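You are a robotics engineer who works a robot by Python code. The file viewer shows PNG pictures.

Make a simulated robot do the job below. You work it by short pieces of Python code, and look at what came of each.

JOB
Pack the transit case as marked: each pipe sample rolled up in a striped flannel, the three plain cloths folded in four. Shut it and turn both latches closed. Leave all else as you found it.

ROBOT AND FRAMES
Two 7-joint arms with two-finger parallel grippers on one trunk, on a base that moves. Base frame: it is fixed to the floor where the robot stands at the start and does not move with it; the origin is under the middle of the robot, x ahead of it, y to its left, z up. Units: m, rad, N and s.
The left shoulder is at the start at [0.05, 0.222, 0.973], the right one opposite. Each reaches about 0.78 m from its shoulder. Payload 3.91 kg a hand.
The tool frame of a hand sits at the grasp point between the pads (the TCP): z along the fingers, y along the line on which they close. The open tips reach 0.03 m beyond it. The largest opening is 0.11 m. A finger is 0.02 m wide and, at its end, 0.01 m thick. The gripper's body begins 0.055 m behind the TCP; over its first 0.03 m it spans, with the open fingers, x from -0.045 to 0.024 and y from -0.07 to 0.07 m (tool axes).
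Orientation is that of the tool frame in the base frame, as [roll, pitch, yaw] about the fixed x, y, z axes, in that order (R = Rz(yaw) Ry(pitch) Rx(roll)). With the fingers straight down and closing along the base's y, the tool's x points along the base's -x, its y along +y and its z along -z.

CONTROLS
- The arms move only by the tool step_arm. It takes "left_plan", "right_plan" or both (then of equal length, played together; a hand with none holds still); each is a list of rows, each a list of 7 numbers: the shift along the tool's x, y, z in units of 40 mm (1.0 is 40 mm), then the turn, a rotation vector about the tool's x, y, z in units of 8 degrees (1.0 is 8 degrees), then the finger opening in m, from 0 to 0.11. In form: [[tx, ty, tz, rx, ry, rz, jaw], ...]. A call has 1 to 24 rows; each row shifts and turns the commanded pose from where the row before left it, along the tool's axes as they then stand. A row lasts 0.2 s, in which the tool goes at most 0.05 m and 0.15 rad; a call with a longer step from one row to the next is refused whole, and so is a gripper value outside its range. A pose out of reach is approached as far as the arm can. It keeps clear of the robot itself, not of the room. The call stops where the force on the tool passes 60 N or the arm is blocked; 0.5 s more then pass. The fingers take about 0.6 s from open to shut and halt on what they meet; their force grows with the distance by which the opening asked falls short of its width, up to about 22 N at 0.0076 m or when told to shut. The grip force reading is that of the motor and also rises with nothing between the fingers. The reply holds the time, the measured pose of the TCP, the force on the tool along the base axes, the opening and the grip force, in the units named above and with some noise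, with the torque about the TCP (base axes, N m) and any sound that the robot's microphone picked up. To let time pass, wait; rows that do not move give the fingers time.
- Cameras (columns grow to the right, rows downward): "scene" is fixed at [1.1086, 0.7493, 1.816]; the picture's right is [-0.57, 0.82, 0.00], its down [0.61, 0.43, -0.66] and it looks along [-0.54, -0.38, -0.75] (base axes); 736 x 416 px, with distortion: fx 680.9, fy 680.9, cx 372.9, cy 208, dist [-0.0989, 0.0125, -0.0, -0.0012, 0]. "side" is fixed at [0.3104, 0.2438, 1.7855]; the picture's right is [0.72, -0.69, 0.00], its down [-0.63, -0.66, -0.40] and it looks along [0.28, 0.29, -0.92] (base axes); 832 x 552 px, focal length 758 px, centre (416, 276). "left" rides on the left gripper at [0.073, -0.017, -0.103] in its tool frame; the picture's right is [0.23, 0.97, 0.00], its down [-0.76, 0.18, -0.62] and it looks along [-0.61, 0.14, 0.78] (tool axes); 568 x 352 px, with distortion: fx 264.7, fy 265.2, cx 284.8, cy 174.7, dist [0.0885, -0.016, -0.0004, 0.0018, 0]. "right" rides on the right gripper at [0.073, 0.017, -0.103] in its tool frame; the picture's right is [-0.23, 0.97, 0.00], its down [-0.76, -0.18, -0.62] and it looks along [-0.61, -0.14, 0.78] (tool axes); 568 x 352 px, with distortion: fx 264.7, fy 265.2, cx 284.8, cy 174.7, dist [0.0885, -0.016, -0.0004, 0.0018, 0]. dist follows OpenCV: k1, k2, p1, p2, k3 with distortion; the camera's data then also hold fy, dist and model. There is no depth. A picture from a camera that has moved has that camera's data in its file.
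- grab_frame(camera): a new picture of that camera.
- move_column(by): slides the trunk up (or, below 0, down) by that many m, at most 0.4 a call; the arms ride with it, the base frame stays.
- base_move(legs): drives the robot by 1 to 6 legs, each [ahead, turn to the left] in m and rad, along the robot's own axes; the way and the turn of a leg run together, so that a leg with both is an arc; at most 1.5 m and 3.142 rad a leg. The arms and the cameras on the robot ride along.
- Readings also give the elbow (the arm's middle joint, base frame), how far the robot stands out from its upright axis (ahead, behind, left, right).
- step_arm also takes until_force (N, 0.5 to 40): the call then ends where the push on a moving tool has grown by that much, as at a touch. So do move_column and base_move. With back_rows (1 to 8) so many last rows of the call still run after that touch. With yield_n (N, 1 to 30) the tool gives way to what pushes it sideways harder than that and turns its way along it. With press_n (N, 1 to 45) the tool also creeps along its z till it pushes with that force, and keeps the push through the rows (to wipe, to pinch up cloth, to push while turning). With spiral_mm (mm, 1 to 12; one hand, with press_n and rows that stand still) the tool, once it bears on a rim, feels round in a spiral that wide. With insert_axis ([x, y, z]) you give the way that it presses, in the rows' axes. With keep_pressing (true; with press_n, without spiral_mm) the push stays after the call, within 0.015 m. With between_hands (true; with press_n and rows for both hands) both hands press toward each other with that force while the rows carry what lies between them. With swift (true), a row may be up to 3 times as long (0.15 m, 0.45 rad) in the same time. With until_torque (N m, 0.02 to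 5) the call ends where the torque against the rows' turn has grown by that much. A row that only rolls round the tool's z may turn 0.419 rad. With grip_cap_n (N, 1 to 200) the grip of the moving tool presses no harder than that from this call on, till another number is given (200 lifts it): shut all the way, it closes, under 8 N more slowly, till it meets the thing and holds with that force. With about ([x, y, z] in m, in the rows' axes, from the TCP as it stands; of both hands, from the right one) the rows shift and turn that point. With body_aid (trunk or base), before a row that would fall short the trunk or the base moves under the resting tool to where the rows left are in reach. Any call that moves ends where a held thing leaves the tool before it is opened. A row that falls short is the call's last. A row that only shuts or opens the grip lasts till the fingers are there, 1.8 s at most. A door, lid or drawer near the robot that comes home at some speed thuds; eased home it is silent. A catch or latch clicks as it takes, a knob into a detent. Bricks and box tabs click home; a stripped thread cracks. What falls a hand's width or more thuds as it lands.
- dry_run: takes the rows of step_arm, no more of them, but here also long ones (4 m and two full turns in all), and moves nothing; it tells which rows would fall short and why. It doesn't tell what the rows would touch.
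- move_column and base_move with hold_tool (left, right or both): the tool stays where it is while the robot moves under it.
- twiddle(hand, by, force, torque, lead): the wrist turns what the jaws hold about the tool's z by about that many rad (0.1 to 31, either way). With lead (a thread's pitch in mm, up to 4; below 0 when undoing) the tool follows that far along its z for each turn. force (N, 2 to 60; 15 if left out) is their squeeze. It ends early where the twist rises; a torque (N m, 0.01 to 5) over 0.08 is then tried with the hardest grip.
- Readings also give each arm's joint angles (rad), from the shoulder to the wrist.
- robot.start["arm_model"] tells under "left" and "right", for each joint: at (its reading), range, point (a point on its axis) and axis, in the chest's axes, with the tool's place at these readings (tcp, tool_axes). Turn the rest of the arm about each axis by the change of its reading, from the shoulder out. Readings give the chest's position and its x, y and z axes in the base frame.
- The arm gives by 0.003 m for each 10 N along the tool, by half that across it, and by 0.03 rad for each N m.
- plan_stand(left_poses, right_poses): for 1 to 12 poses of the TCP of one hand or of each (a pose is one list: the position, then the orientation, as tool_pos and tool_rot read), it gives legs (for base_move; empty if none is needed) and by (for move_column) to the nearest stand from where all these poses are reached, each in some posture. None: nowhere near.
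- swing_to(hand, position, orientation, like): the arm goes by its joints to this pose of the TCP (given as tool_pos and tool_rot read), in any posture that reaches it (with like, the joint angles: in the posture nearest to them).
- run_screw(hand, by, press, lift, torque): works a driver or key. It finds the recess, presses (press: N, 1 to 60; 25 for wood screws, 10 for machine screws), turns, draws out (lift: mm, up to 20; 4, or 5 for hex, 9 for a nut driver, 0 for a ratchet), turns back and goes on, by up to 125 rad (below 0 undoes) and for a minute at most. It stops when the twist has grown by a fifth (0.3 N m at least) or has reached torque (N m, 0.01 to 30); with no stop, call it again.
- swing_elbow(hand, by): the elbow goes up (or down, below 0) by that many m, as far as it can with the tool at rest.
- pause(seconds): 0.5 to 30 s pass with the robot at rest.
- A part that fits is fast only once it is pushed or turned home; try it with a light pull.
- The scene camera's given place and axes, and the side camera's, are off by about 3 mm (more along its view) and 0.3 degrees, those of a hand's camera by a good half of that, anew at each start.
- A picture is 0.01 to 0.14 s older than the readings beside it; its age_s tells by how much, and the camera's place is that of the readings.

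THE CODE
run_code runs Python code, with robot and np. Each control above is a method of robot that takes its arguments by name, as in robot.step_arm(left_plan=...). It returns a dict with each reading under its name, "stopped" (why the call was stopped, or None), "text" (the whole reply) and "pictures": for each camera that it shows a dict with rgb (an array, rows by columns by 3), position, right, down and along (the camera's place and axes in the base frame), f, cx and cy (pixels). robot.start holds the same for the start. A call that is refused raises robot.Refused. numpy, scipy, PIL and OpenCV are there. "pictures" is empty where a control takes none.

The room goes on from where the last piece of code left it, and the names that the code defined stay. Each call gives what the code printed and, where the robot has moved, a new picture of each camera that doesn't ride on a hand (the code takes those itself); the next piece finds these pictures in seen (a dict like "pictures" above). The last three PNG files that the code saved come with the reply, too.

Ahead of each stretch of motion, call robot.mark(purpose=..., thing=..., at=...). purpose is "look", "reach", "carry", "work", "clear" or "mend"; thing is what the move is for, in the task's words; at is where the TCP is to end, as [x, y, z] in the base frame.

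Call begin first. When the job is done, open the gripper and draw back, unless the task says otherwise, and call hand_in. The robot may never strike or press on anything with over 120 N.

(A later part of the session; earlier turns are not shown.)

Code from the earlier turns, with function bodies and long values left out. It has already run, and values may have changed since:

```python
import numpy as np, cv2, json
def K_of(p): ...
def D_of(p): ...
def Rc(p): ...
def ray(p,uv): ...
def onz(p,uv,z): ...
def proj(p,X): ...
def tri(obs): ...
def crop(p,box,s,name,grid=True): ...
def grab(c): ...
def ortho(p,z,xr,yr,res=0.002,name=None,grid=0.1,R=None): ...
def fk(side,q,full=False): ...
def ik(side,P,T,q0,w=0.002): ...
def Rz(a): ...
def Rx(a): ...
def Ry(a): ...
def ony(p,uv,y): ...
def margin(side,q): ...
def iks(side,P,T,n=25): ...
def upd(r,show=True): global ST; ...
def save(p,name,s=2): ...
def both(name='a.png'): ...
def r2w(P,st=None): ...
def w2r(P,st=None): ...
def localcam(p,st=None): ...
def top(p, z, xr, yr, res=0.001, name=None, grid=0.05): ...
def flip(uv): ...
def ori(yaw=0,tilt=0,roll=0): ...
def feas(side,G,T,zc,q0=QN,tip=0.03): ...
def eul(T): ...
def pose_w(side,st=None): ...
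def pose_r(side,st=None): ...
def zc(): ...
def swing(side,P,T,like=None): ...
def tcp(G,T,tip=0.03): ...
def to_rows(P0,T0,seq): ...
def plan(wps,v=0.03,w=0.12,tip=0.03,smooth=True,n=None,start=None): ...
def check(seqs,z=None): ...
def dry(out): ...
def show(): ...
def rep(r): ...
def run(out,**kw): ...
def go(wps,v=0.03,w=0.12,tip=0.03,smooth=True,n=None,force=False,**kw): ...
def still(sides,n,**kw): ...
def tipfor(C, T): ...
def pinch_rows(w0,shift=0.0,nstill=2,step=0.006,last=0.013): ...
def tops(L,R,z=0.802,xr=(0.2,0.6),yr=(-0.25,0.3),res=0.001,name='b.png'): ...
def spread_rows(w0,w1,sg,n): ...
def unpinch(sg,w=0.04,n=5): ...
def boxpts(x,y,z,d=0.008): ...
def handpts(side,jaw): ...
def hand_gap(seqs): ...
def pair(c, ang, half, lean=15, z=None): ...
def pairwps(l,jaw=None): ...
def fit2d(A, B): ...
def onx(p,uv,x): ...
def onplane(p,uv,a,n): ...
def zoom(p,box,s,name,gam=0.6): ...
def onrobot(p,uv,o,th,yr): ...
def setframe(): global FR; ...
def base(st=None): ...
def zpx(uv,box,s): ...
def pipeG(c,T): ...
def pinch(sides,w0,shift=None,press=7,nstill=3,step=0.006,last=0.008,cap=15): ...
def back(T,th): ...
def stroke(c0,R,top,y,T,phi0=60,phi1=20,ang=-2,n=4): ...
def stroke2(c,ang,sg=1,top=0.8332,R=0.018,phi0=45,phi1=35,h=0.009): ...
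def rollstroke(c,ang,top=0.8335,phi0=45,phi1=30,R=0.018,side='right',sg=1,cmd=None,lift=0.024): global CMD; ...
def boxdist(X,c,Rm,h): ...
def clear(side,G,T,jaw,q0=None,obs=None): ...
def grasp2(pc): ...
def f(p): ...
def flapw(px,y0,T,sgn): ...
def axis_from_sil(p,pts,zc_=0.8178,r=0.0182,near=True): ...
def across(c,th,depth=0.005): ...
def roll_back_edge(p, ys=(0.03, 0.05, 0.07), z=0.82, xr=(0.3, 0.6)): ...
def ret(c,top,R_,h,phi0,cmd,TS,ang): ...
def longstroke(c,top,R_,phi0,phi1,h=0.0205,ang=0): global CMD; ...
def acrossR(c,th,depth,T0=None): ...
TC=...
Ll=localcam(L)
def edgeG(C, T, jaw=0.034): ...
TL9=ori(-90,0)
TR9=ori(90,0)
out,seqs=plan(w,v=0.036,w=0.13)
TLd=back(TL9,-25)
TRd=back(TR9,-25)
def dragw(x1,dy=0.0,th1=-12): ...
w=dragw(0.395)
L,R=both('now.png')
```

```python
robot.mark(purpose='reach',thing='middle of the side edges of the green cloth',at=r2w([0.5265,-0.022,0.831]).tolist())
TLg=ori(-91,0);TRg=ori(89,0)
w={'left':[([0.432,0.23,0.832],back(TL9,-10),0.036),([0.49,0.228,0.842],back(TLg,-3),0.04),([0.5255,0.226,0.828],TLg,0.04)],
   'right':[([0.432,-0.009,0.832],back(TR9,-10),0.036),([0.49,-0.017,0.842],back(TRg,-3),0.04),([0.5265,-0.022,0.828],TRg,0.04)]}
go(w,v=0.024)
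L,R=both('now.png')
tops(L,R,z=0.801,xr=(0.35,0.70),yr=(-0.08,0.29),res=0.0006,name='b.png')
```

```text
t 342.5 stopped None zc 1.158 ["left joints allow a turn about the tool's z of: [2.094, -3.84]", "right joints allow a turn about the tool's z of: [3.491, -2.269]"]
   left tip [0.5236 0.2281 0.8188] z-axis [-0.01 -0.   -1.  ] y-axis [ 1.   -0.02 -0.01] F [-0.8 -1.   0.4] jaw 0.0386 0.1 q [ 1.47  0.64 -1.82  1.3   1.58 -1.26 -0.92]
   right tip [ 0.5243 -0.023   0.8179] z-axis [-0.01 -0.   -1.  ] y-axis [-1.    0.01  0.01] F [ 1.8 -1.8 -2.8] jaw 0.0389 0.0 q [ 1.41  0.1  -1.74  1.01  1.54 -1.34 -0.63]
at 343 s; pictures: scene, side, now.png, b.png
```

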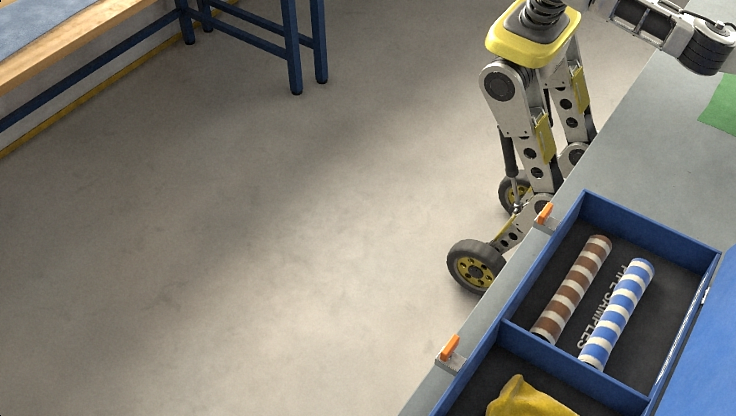

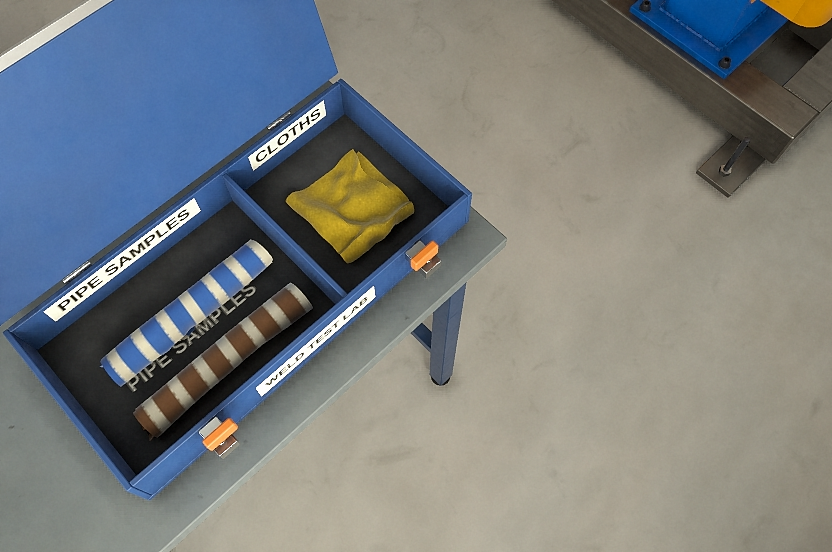

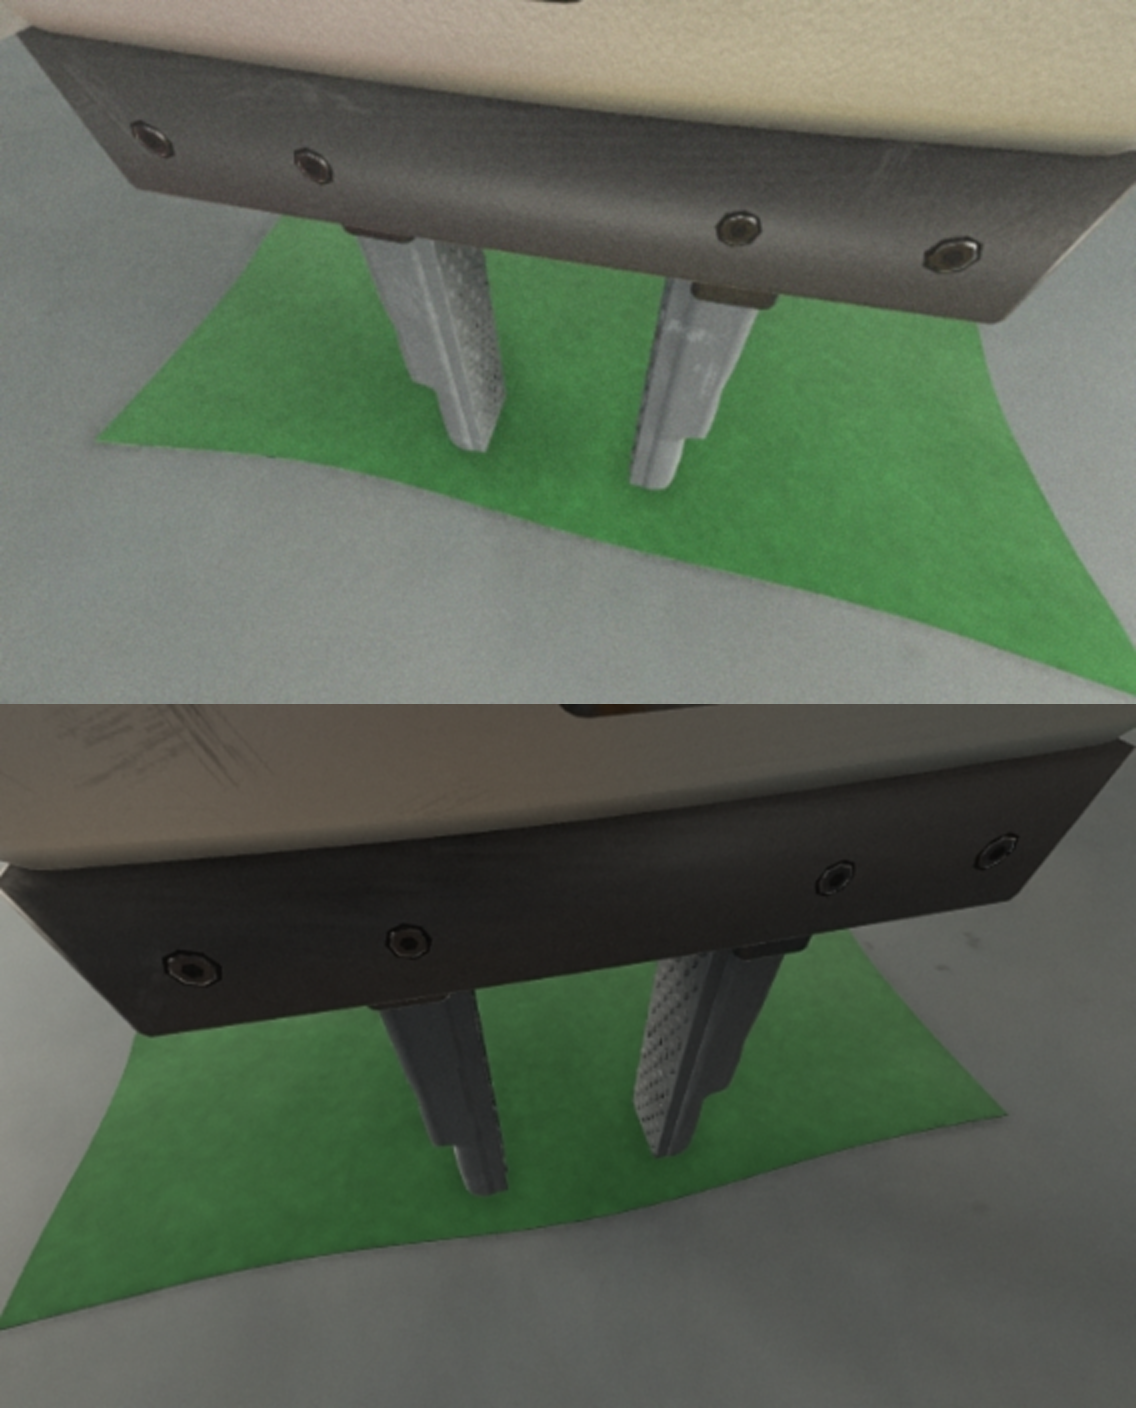

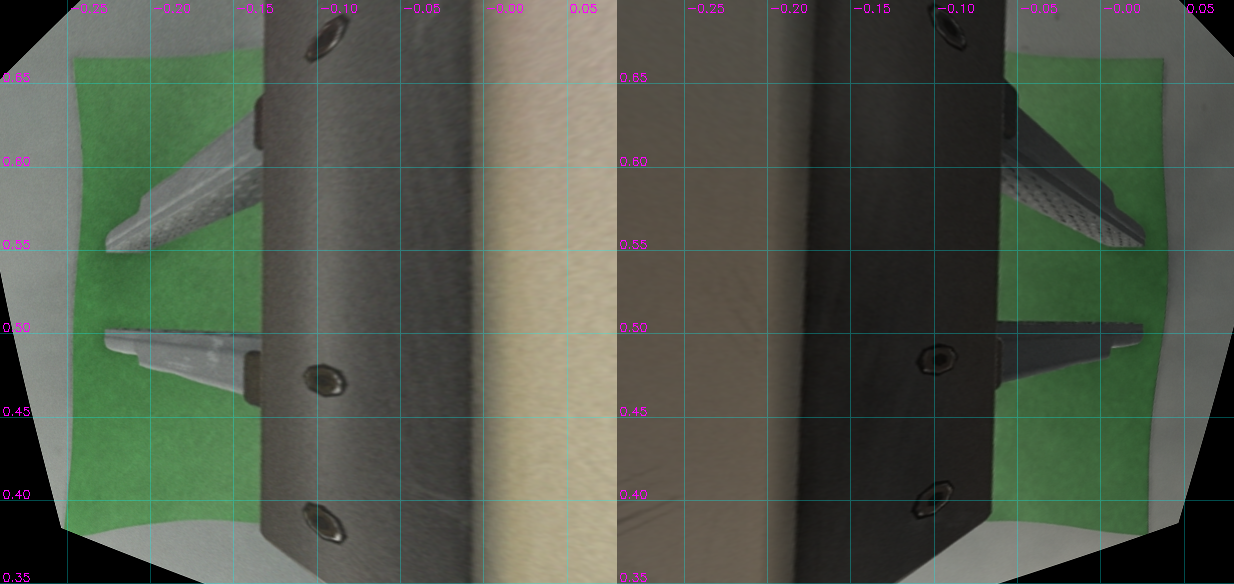

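```python
go({'left':[([0.524,0.228,0.8022],TLg,0.039)],'right':[([0.5243,-0.023,0.8022],TRg,0.039)]},v=0.011)
robot.mark(purpose='work',thing='fold the green cloth in half',at=r2w([0.31,-0.125,0.84]).tolist())
pinch(['left','right'],0.039)
L,R=both('now.png')
```

```text
t 343.3 stopped None zc 1.159 ["left joints allow a turn about the tool's z of: [2.094, -3.84]", "right joints allow a turn about the tool's z of: [3.665, -2.269]"]
   left tip [0.5238 0.2275 0.8017] z-axis [-0.  0. -1.] y-axis [ 1.   -0.02 -0.  ] F [-0.2  0.2  3. ] jaw 0.0386 0.1 q [ 1.44  0.62 -1.83  1.28  1.56 -1.23 -0.92]
   right tip [ 0.5248 -0.0239  0.802 ] z-axis [ 0.  0. -1.] y-axis [-1.    0.02 -0.  ] F [ 1.6 -1.   0.4] jaw 0.0389 0.1 q [ 1.39  0.1  -1.77  1.01  1.53 -1.29 -0.62]
t 346.7 stopped None zc 1.159 ["left joints allow a turn about the tool's z of: [2.094, -3.84]", "right joints allow a turn about the tool's z of: [3.665, -2.269]"]
   left tip [0.5245 0.2271 0.801 ] z-axis [ 0.01  0.   -1.  ] y-axis [ 1.   -0.02  0.01] F [-1.7 -0.4  7.5] jaw 0.0082 1.2 q [ 1.44  0.62 -1.82  1.28  1.56 -1.22 -0.92]
   right tip [ 0.5245 -0.0229  0.8012] z-axis [ 0.  0. -1.] y-axis [-1.    0.02 -0.  ] F [ 4.  -0.3  6.7] jaw 0.0078 1.3 q [ 1.39  0.1  -1.77  1.    1.53 -1.29 -0.63]
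t 347.8 stopped None zc 1.159 ["left joints allow a turn about the tool's z of: [2.094, -3.84]", "right joints allow a turn about the tool's z of: [3.665, -2.269]"]
   left tip [0.5244 0.227  0.8011] z-axis [ 0. -0. -1.] y-axis [ 1.   -0.02  0.  ] F [-0.  -1.1  6. ] jaw 0.0022 13.4 q [ 1.43  0.62 -1.82  1.28  1.56 -1.22 -0.92]
   right tip [ 0.5244 -0.0227  0.8014] z-axis [ 0. -0. -1.] y-axis [-1.    0.02 -0.  ] F [ 2.7 -0.8  5.1] jaw 0.0019 13.1 q [ 1.39  0.1  -1.77  1.    1.53 -1.29 -0.62]
at 348 s; pictures: scene, side, now.png
```

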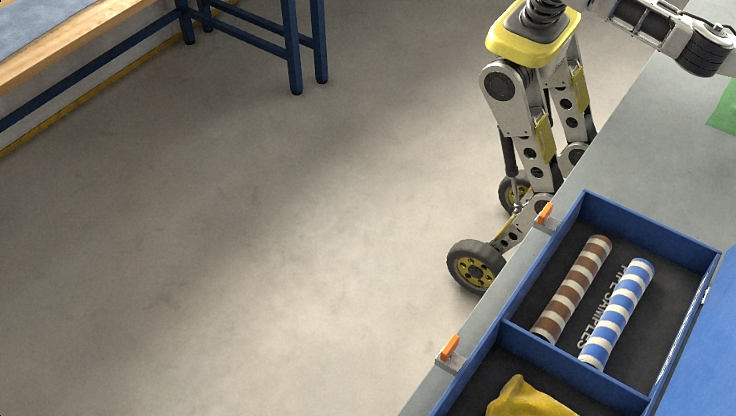

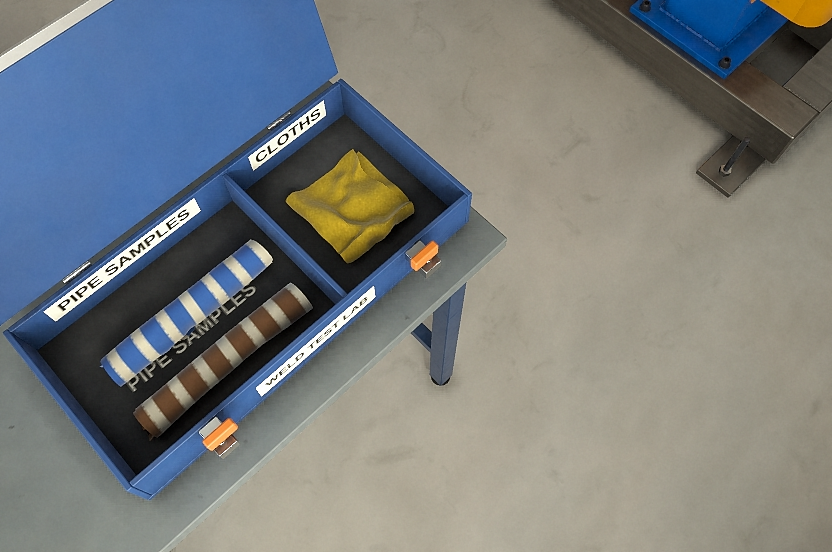

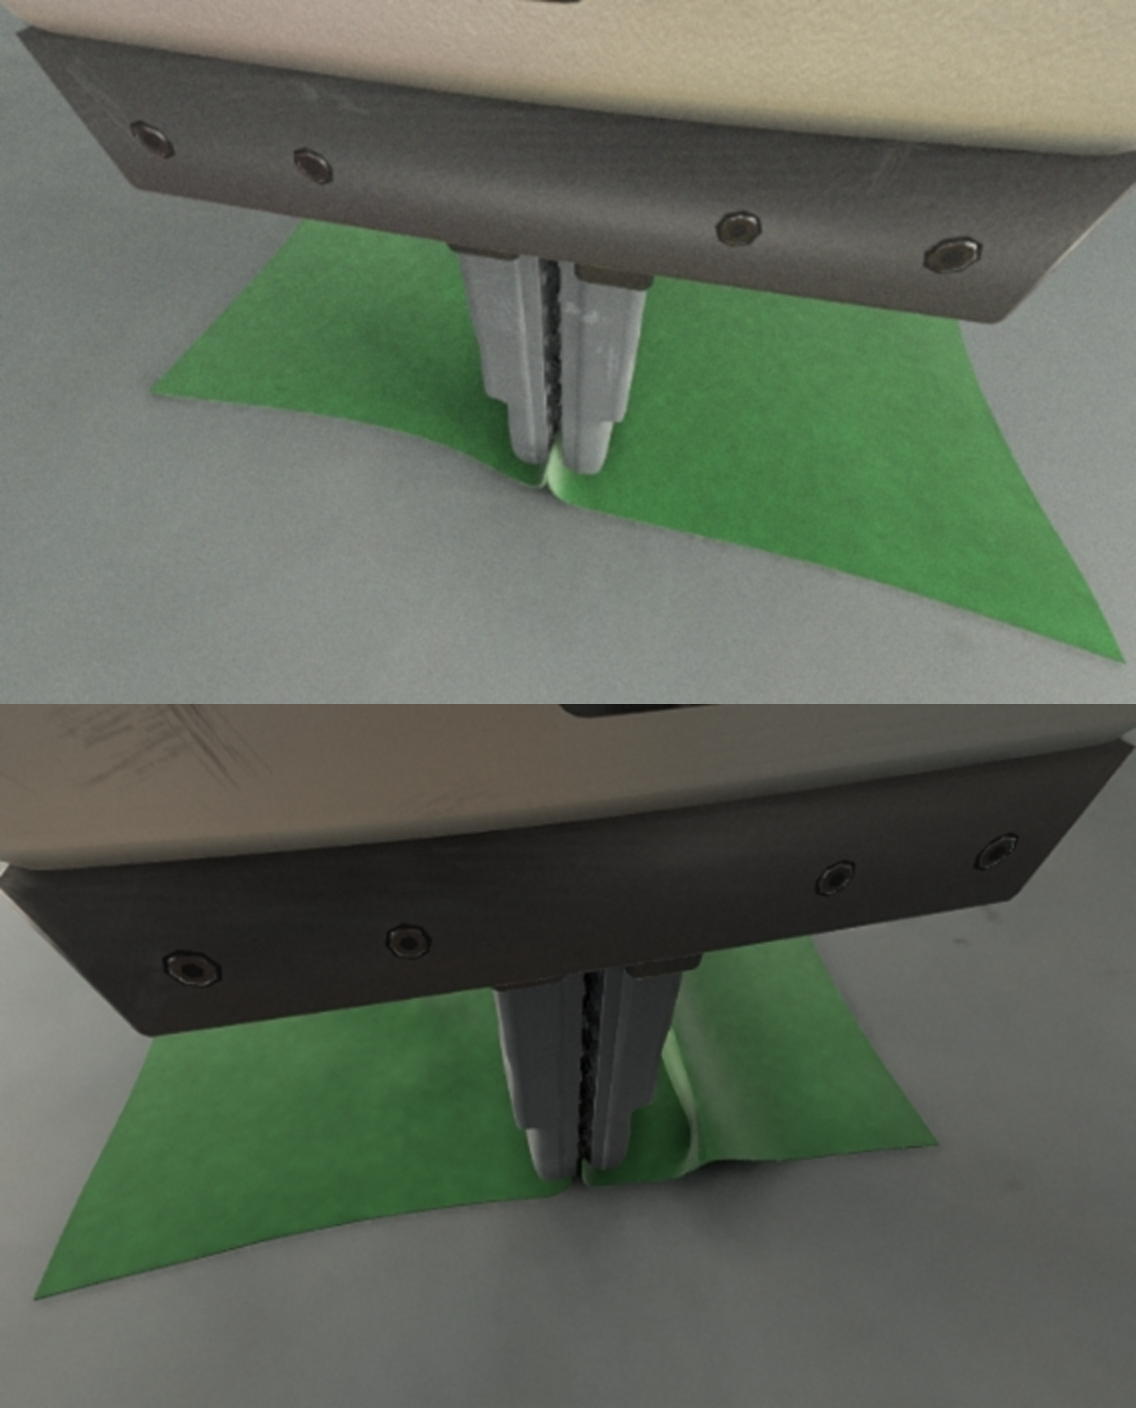

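```python
Ll=localcam(L);Rl=localcam(R)
print(onz(Ll,[flip(p) for p in [(1125,662),(151,390)]],0.801).round(3),onz(Rl,[flip(p) for p in [(35,1299),(938,1144)]],0.801).round(3))
zoom(R,(230,130,480,280),5,'a.png',gam=0.55)
```

```text
[[0.399 0.251 0.801]
 [0.647 0.233 0.801]] [[ 0.401 -0.031  0.801]
 [ 0.625 -0.048  0.801]]
at 348 s; pictures: a.png
```

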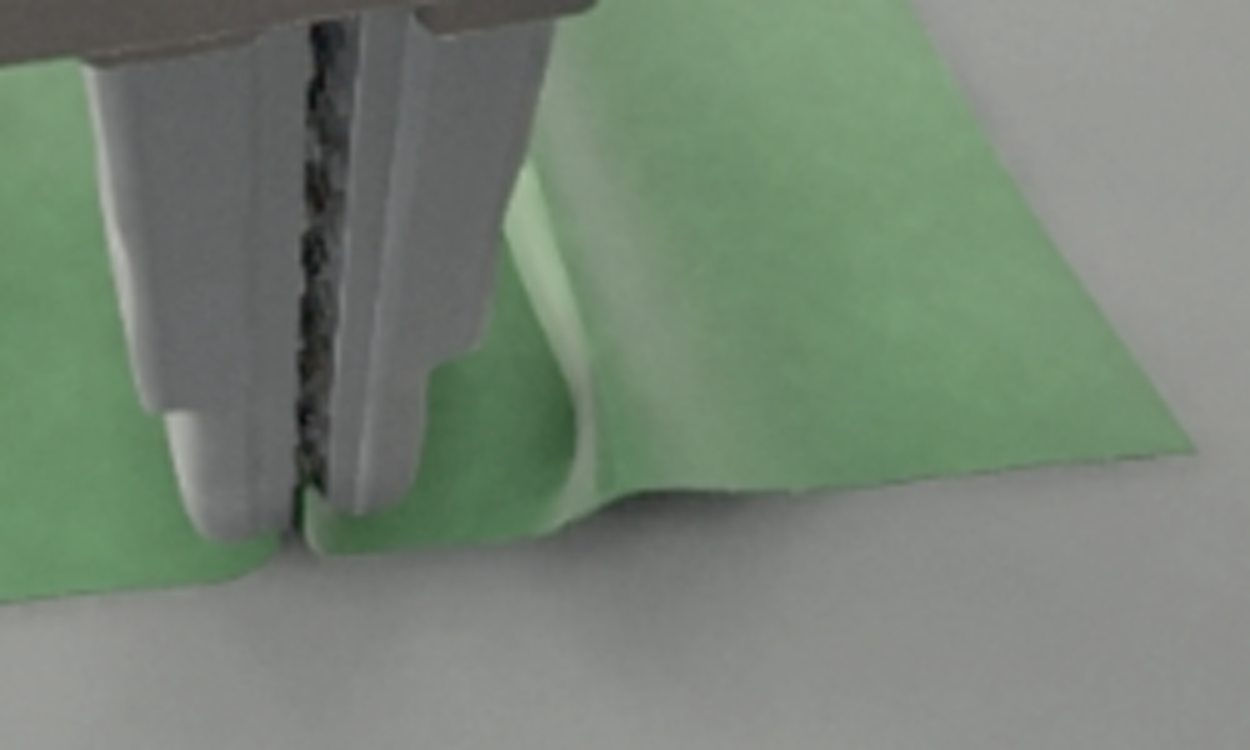

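```python
def sidew(l,half,TL_=TL9,TR_=TR9,jaw=None):
    return {'left':[([x,y+half,z],back(TL_,th),jaw) for x,y,z,th in l],'right':[([x,y-half,z],back(TR_,th),jaw) for x,y,z,th in l]}
w=sidew([(0.524,0.102,0.83,0),(0.518,0.095,0.89,0),(0.502,0.06,0.94,0),(0.485,0.0,0.95,0)],0.1265)
out,seqs=plan(w,v=0.018); print(check(seqs))
go(w,v=0.018)
L,R=both('now.png')
sc=grab('scene'); crop(sc,(636,0,736,160),6,'a.png',False)
```

```text
{'left': (np.float64(0.0), np.float64(0.52), array([ 1.7 ,  0.54, -1.72,  1.56,  1.69, -1.49, -0.57])), 'right': (np.float64(0.0), np.float64(0.48), array([ 1.66,  0.54, -1.67,  1.55,  1.65, -1.52, -0.56]))}
t 350.6 stopped None zc 1.159 ["left joints allow a turn about the tool's z of: [2.443, -3.491]", "right joints allow a turn about the tool's z of: [3.491, -2.443]"]
   left tip [0.4853 0.127  0.948 ] z-axis [ 0.  0. -1.] y-axis [ 1. -0.  0.] F [ 0.1 -2.4 -0.7] jaw 0.0021 13.1 q [ 1.7   0.54 -1.73  1.55  1.69 -1.48 -0.57]
   right tip [ 0.485  -0.1262  0.9486] z-axis [ 0.  0. -1.] y-axis [-1.  0. -0.] F [ 2.3  0.9 -1.7] jaw 0.0019 13.2 q [ 1.66  0.55 -1.67  1.56  1.65 -1.52 -0.56]
at 351 s; pictures: scene, side, now.png, a.png
```

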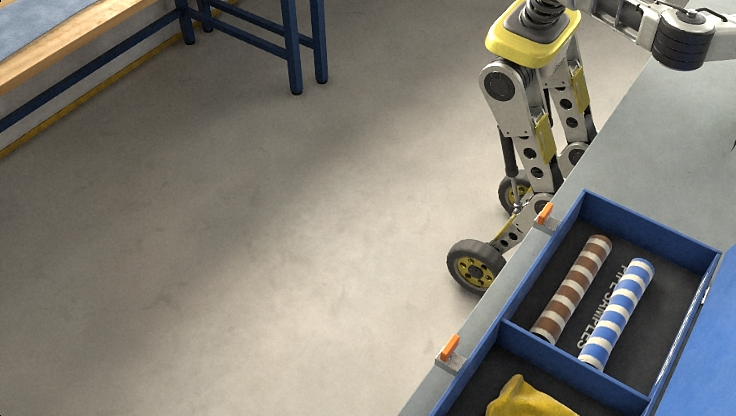

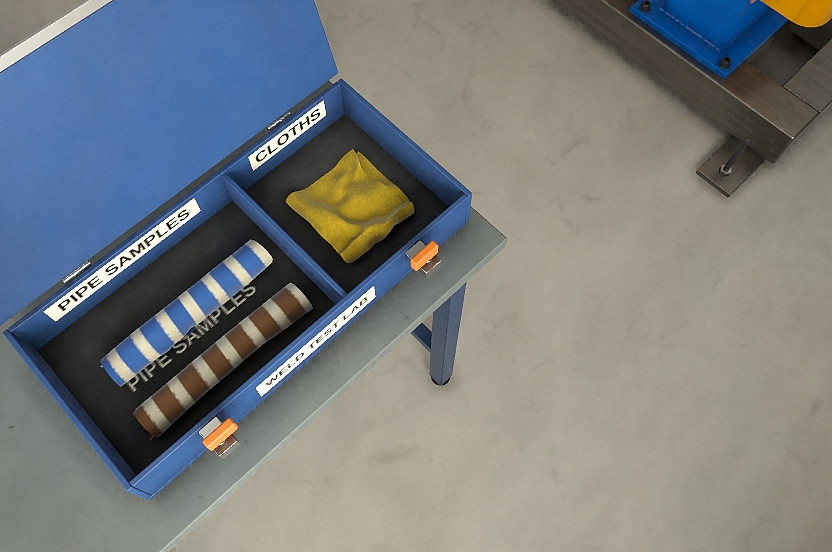

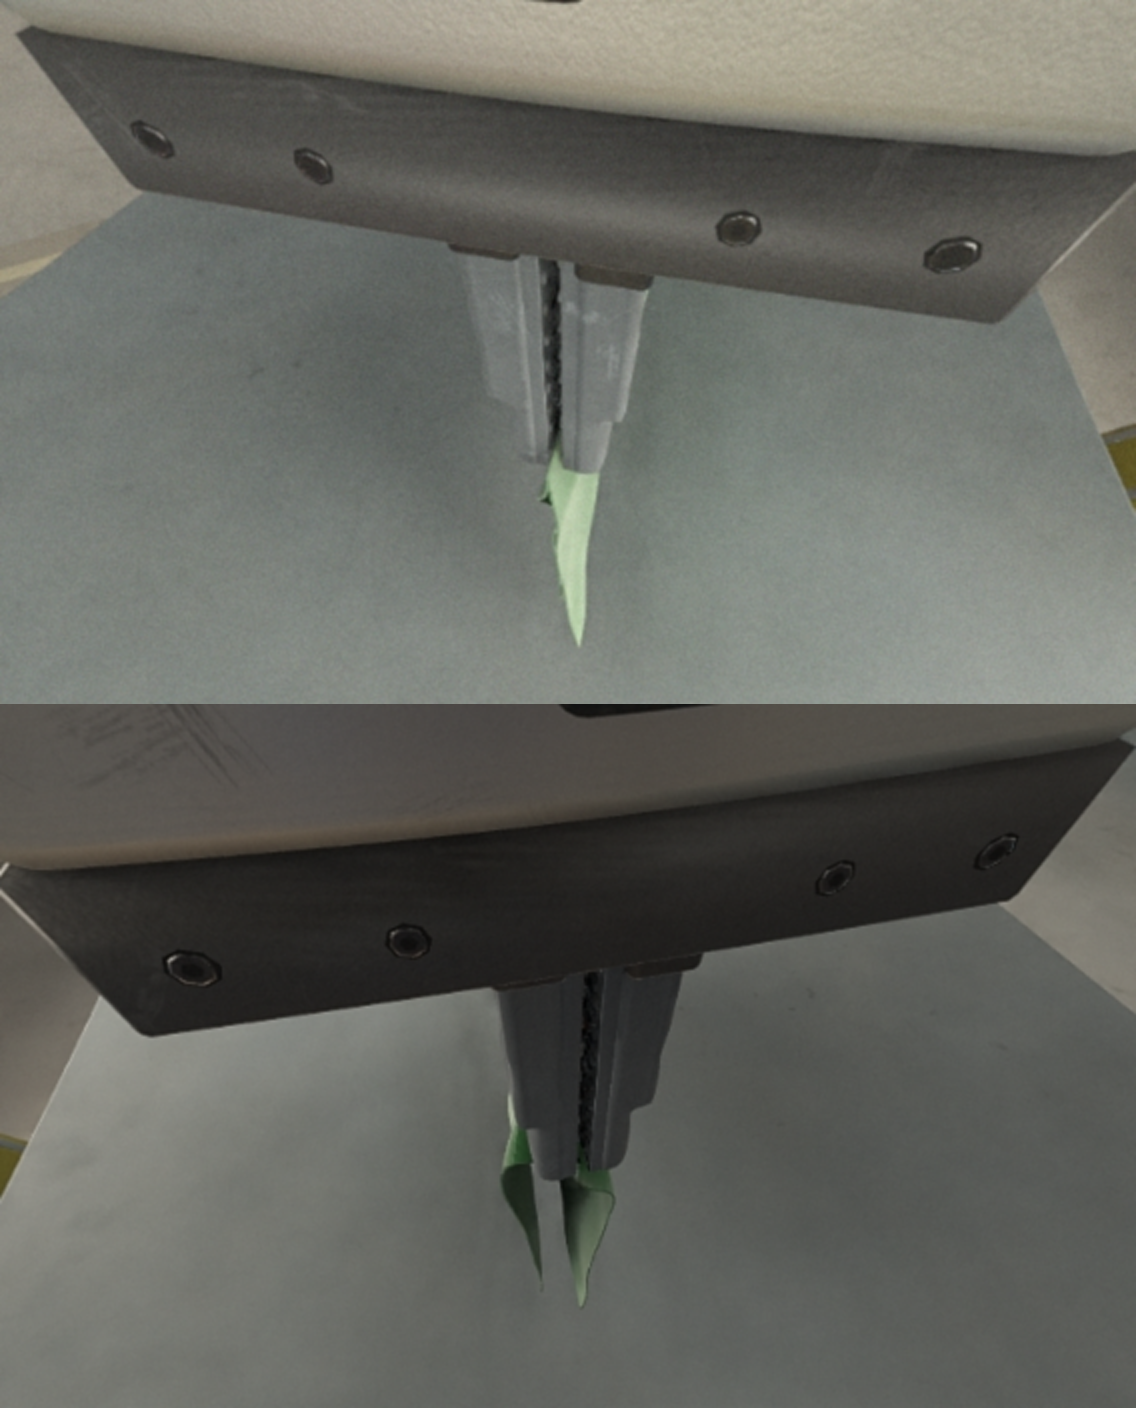

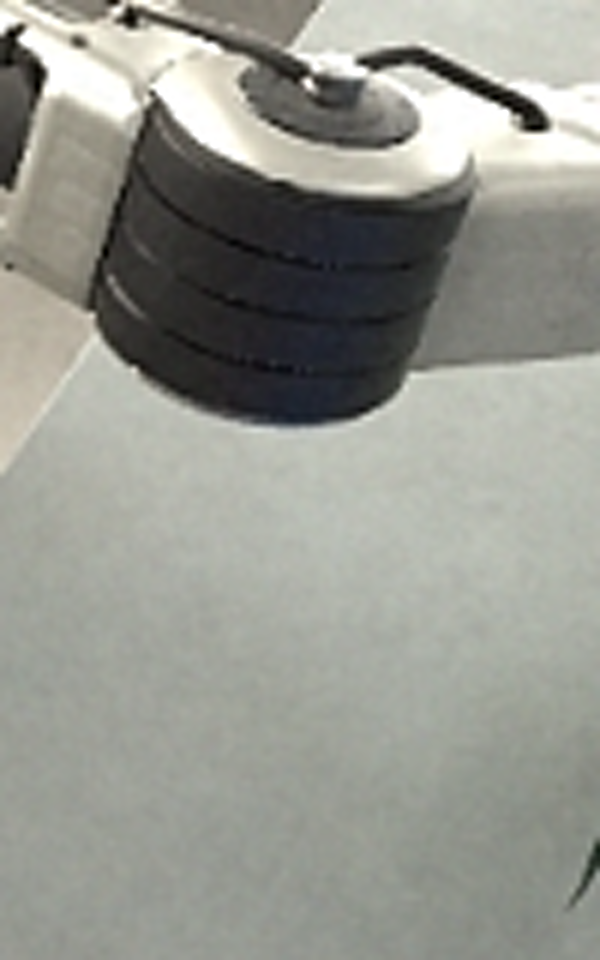

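```python
w=sidew([(0.481,0,0.932,0),(0.455,0,0.913,-3),(0.40,0,0.868,-9),(0.355,0,0.828,-13),(0.333,0,0.809,-15)],0.1268)
out,seqs=plan(w,v=0.014); print(check(seqs))
go(w,v=0.014)
L,R=both('now.png')
sc=grab('scene'); crop(sc,(636,40,736,180),7,'a.png',False)
```

```text
{'left': (np.float64(0.0), np.float64(0.23), array([ 1.43,  0.7 , -2.  ,  2.28,  0.86, -1.3 ,  0.18])), 'right': (np.float64(0.0), np.float64(0.23), array([ 1.38,  0.71, -1.94,  2.28,  0.85, -1.33,  0.15]))}
t 355.1 stopped None zc 1.159 ["left joints allow a turn about the tool's z of: [3.491, -4.189]", "right joints allow a turn about the tool's z of: [4.189, -3.491]"]
   left tip [0.333  0.1259 0.8096] z-axis [ 0.26 -0.   -0.97] y-axis [0.97 0.   0.26] F [ 0.7 -4.4  1.1] jaw 0.0021 13.0 q [ 1.44  0.69 -2.01  2.28  0.87 -1.29  0.19]
   right tip [ 0.3333 -0.1278  0.8088] z-axis [ 0.26 -0.   -0.97] y-axis [-0.97 -0.01 -0.26] F [ 1.   0.2 -0.7] jaw 0.0019 13.8 q [ 1.38  0.71 -1.95  2.28  0.85 -1.33  0.15]
at 355 s; pictures: scene, side, now.png, a.png
```

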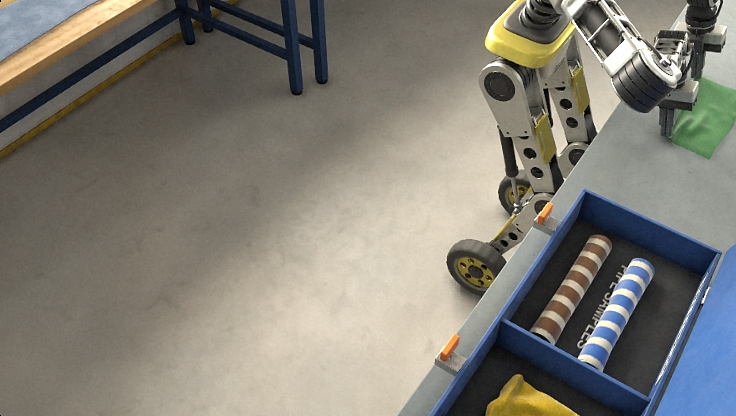

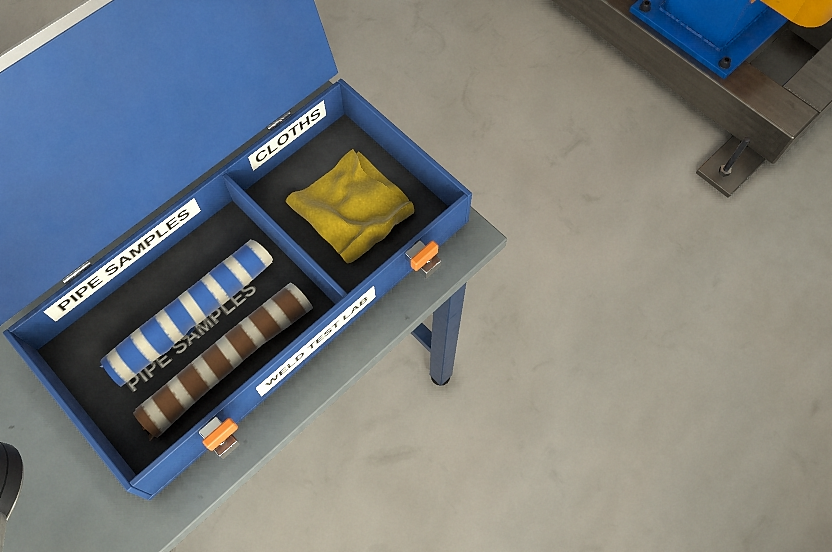

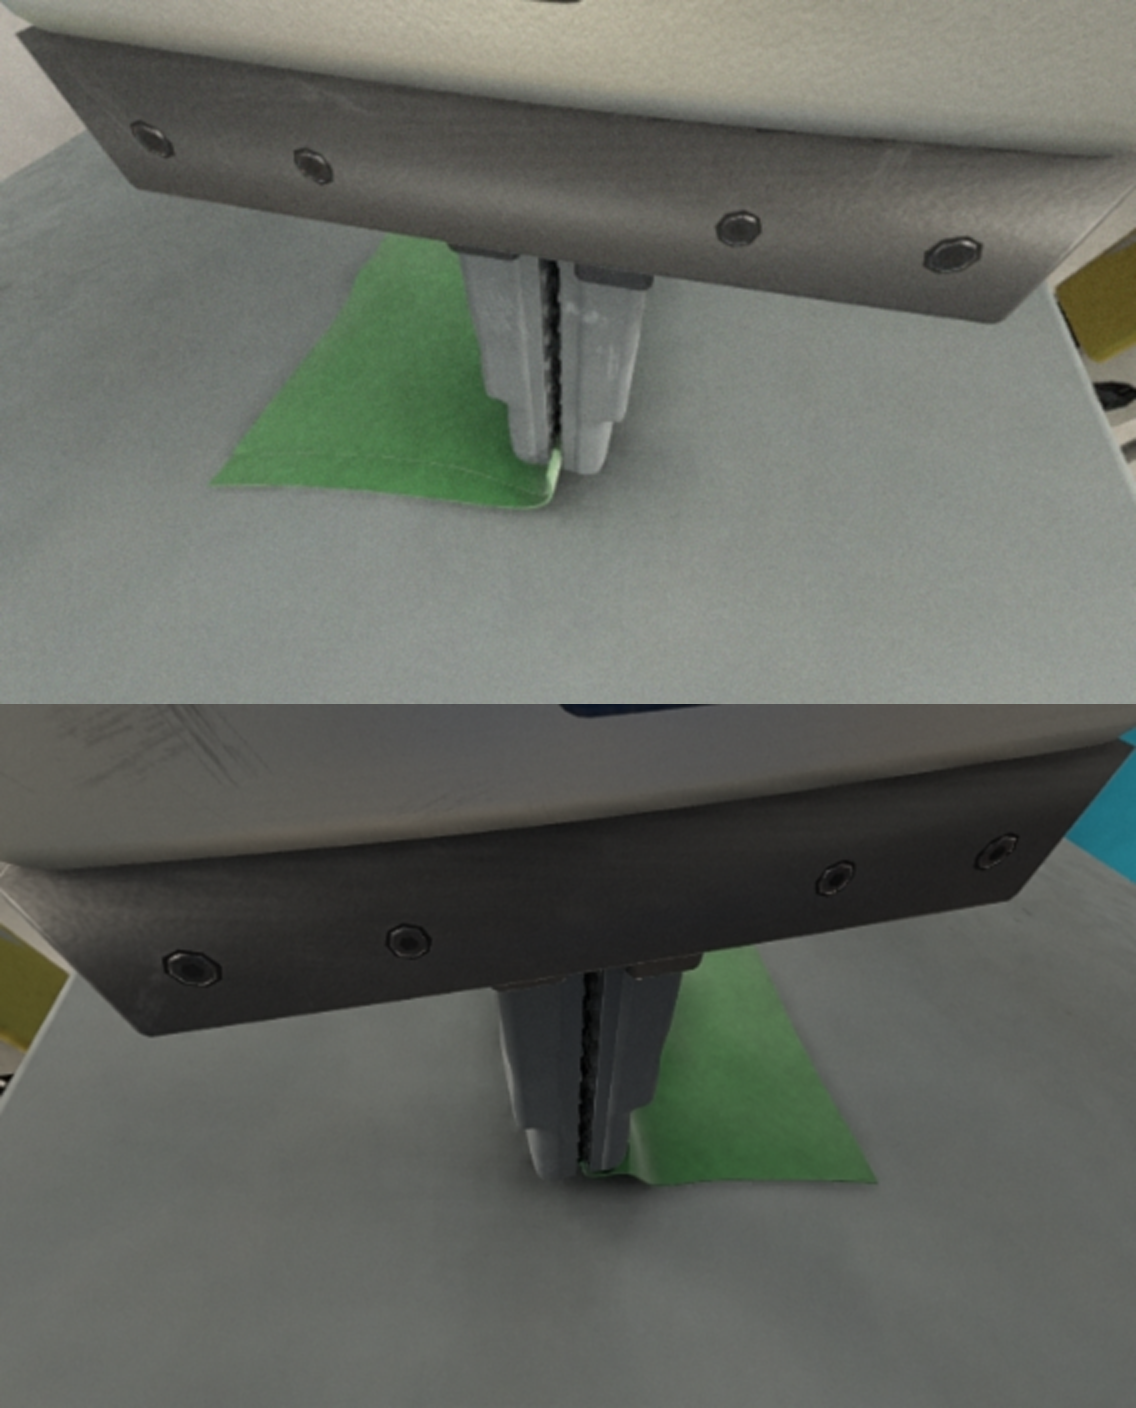

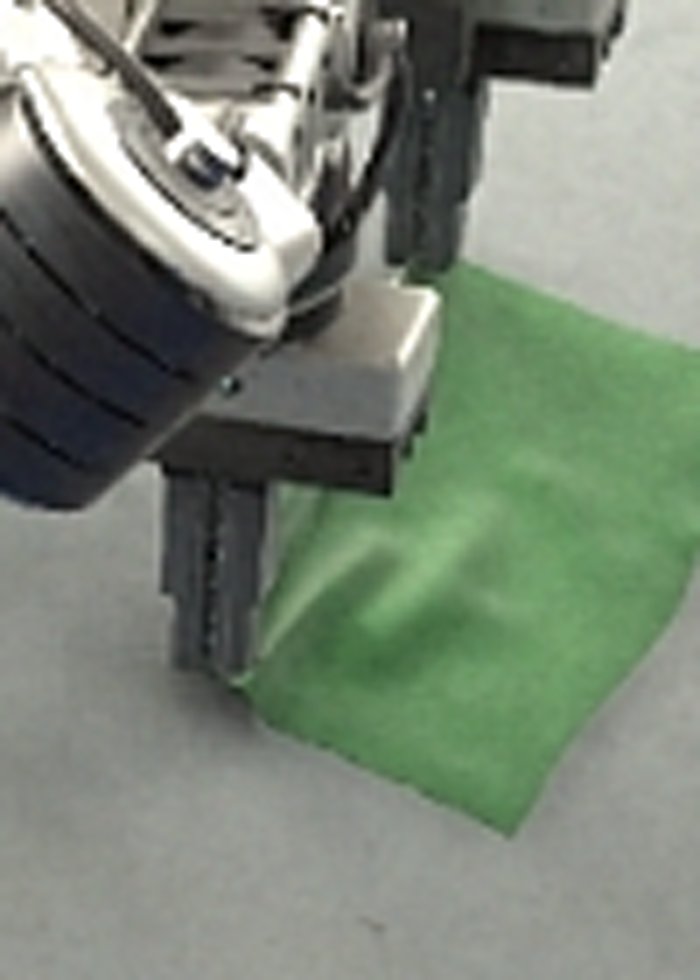

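```python
robot.mark(purpose='clear',thing='green cloth folded in half',at=r2w([0.30,-0.127,0.875]).tolist())
run({'left':[[0,-0.1,-0.02,0,0,0,0.012],[0,-0.12,-0.02,0,0,0,0.02],[0,0,0,0,0,0,0.02]],'right':[[0,0.1,-0.02,0,0,0,0.012],[0,0.12,-0.02,0,0,0,0.02],[0,0,0,0,0,0,0.02]]})
w=sidew([(0.312,0,0.812,-14),(0.305,0,0.828,-11),(0.315,0,0.853,-6)],0.127,jaw=0.022)
go(w,v=0.012)
L,R=both('now.png')
tops(L,R,z=0.802,xr=(0.26,0.52),yr=(-0.19,0.19),res=0.0006,name='b.png')
sc=grab('scene'); crop(sc,(636,40,736,180),7,'a.png',False)
```

```text
t 355.9 stopped None zc 1.159 ["left joints allow a turn about the tool's z of: [3.665, -4.189]", "right joints allow a turn about the tool's z of: [4.189, -3.665]"]
   left tip [0.3242 0.126  0.8075] z-axis [ 0.26 -0.   -0.97] y-axis [0.97 0.   0.26] F [-0.3 -0.4  0.1] jaw 0.0202 0.1 q [ 1.43  0.69 -2.01  2.3   0.84 -1.31  0.22]
   right tip [ 0.3238 -0.129   0.807 ] z-axis [ 0.26 -0.   -0.97] y-axis [-0.97 -0.01 -0.26] F [ 2.3 -1.6 -1.5] jaw 0.02 0.0 q [ 1.37  0.72 -1.96  2.31  0.83 -1.35  0.18]
t 357.5 stopped None zc 1.159 ["left joints allow a turn about the tool's z of: [3.142, -3.316]", "right joints allow a turn about the tool's z of: [3.316, -3.142]"]
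   left tip [0.3148 0.1273 0.8537] z-axis [ 0.11  0.   -0.99] y-axis [0.99 0.   0.11] F [-0.9 -1.1 -2. ] jaw 0.0202 0.1 q [ 1.54  0.73 -1.9   2.31  1.2  -1.34  0.07]
   right tip [ 0.315  -0.1262  0.8533] z-axis [ 0.1  -0.   -0.99] y-axis [-0.99  0.   -0.1 ] F [ 0.8 -1.7 -1.7] jaw 0.02 0.0 q [ 1.49  0.74 -1.85  2.3   1.19 -1.37  0.06]
at 357 s; pictures: scene, side, now.png, b.png, a.png
```

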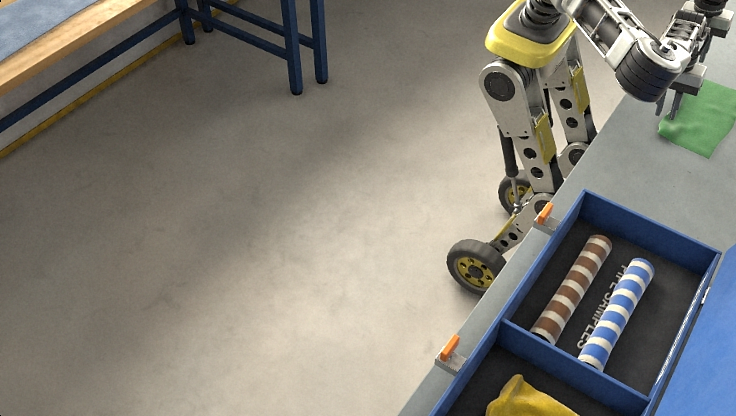

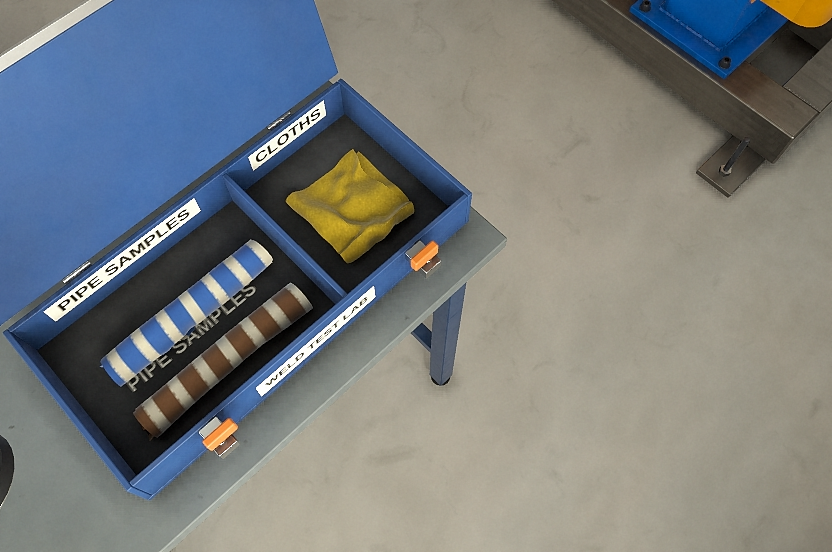

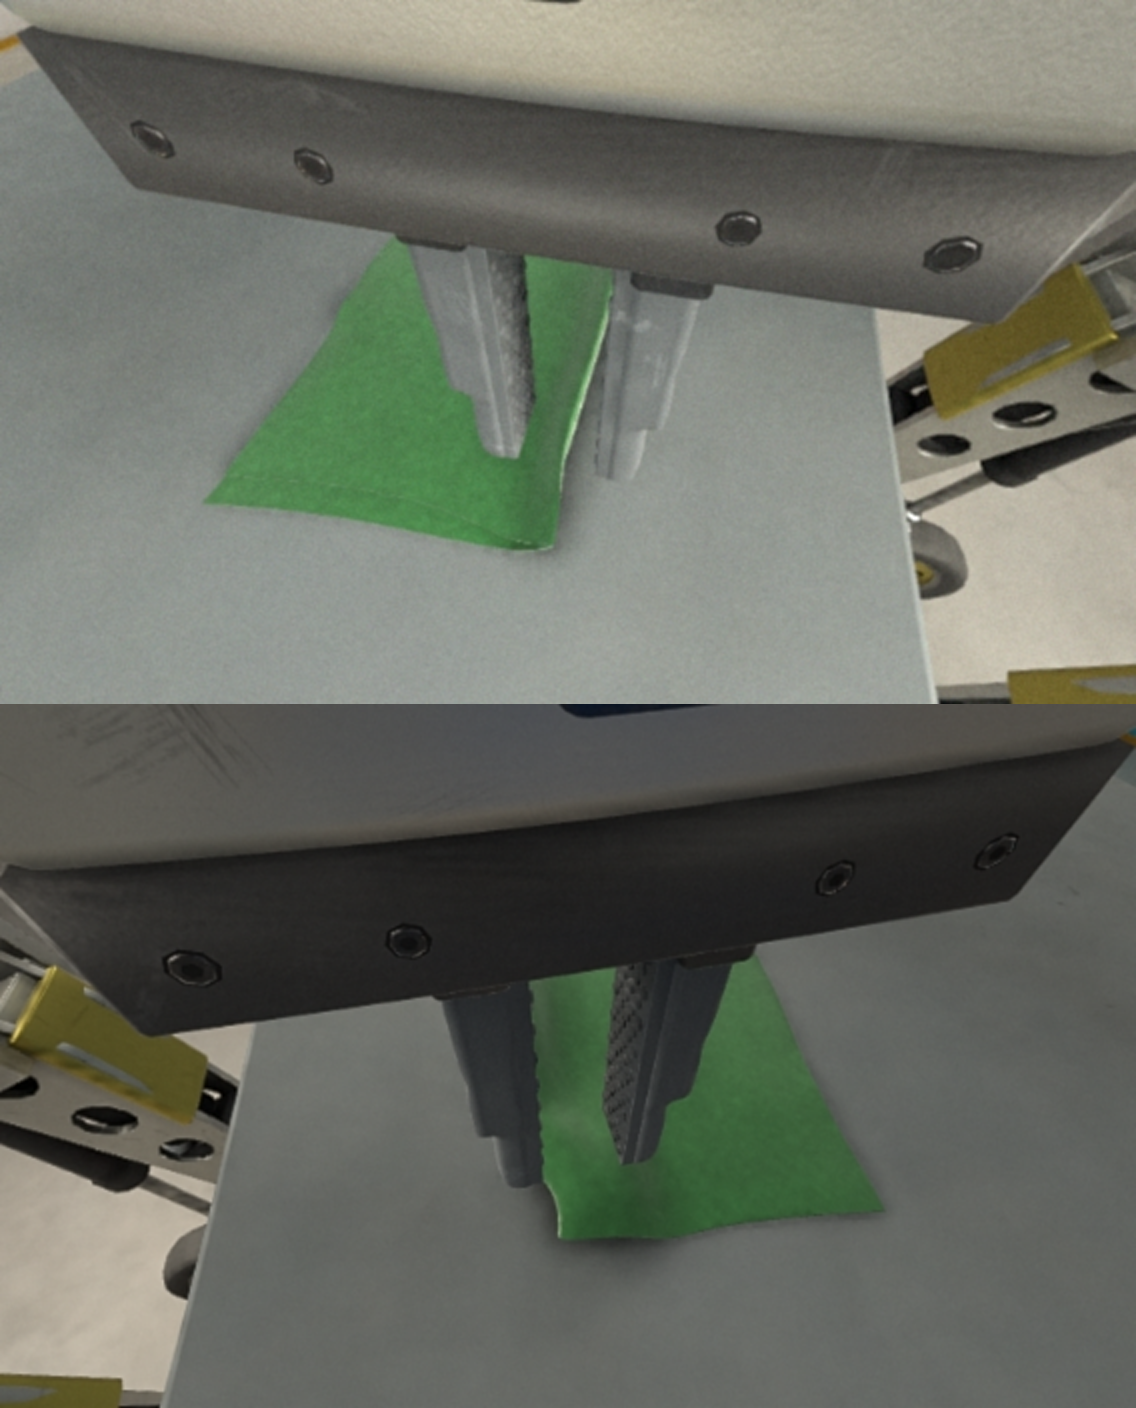

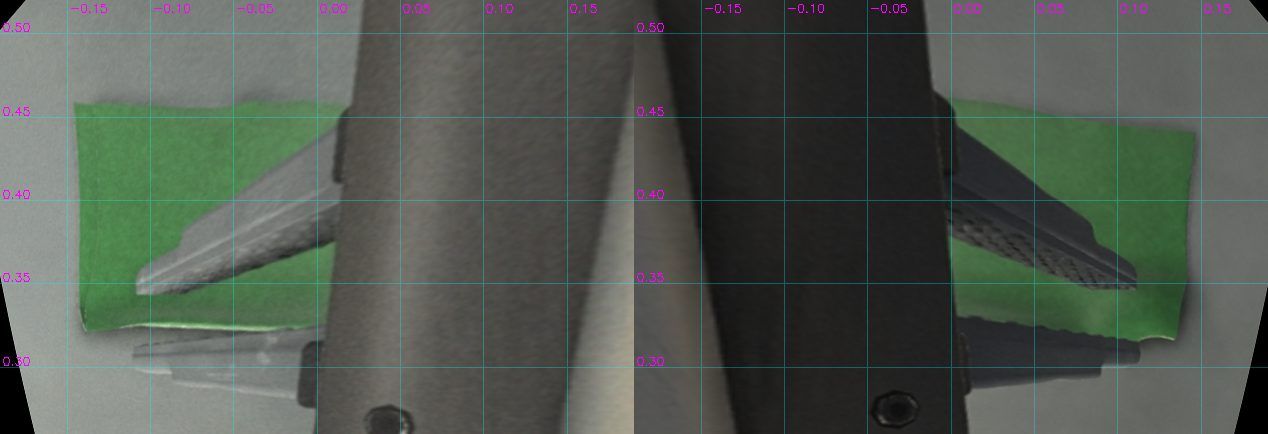

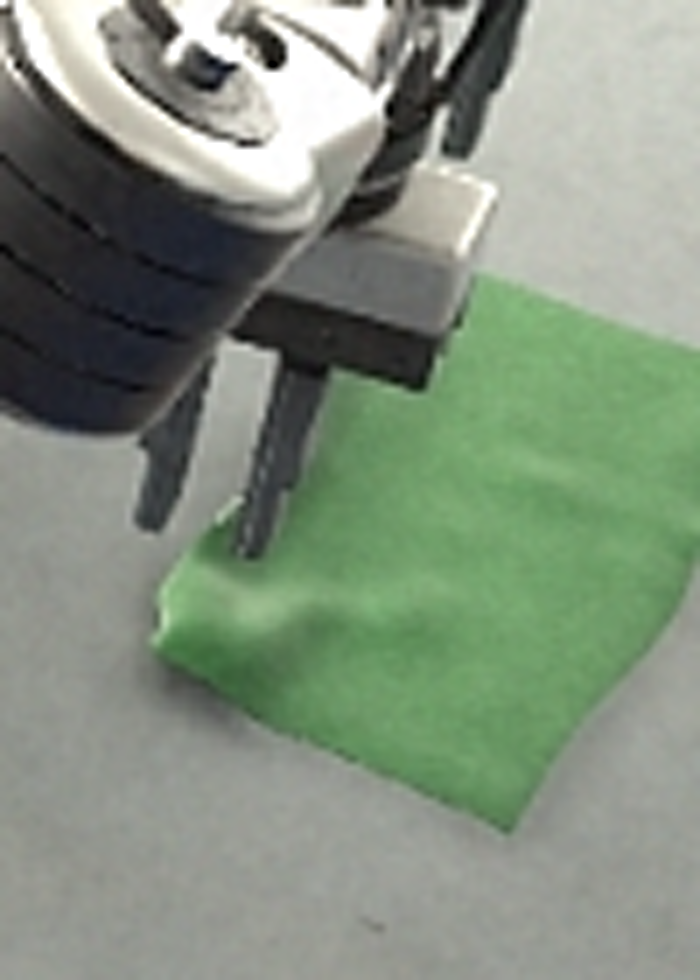

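```python
robot.mark(purpose='reach',thing='middle of the green strip for the second fold',at=r2w([0.447,0.0,0.833]).tolist())
w=pairwps([((0.35,0,0.862),110,0.108,6),((0.38,0,0.858),145,0.075,13),((0.3915,0,0.842),172,0.052,15),((0.3915,0,0.828),180,0.048,15)],jaw=0.04)
out,seqs=plan(w,v=0.025,w=0.14); print(check(seqs),hand_gap(seqs))
go(w,v=0.025,w=0.14)
L,R=both('now.png')
tops(L,R,z=0.802,xr=(0.26,0.52),yr=(-0.19,0.19),res=0.0006,name='b.png')
```

```text
{'left': (np.float64(0.0), np.float64(0.22), array([ 1.26,  0.28, -1.71,  2.02,  0.94, -1.56,  1.79])), 'right': (np.float64(0.0), np.float64(0.33), array([ 1.39,  0.11, -1.7 ,  1.15,  1.69, -1.49, -2.11]))} [0.125 0.121 0.117 0.11  0.101 0.092 0.085 0.076 0.063 0.051 0.044 0.036]
t 360.3 stopped None zc 1.159 ["left joints allow a turn about the tool's z of: [5.236, -1.745]", "right joints allow a turn about the tool's z of: [5.236, -0.873]"]
   left tip [ 0.3433 -0.0004  0.827 ] z-axis [ 0.25  0.   -0.97] y-axis [0.   1.   0.01] F [-2.6 -1.4  1.5] jaw 0.039 0.1 q [ 1.27  0.27 -1.72  2.01  0.96 -1.55  1.79]
   right tip [ 0.44   -0.0006  0.8276] z-axis [-0.26 -0.   -0.97] y-axis [-0. -1.  0.] F [ 2.1 -0.7 -0.1] jaw 0.039 0.0 q [ 1.4   0.11 -1.71  1.15  1.7  -1.49 -2.11]
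at 360 s; pictures: scene, side, now.png, b.png
```

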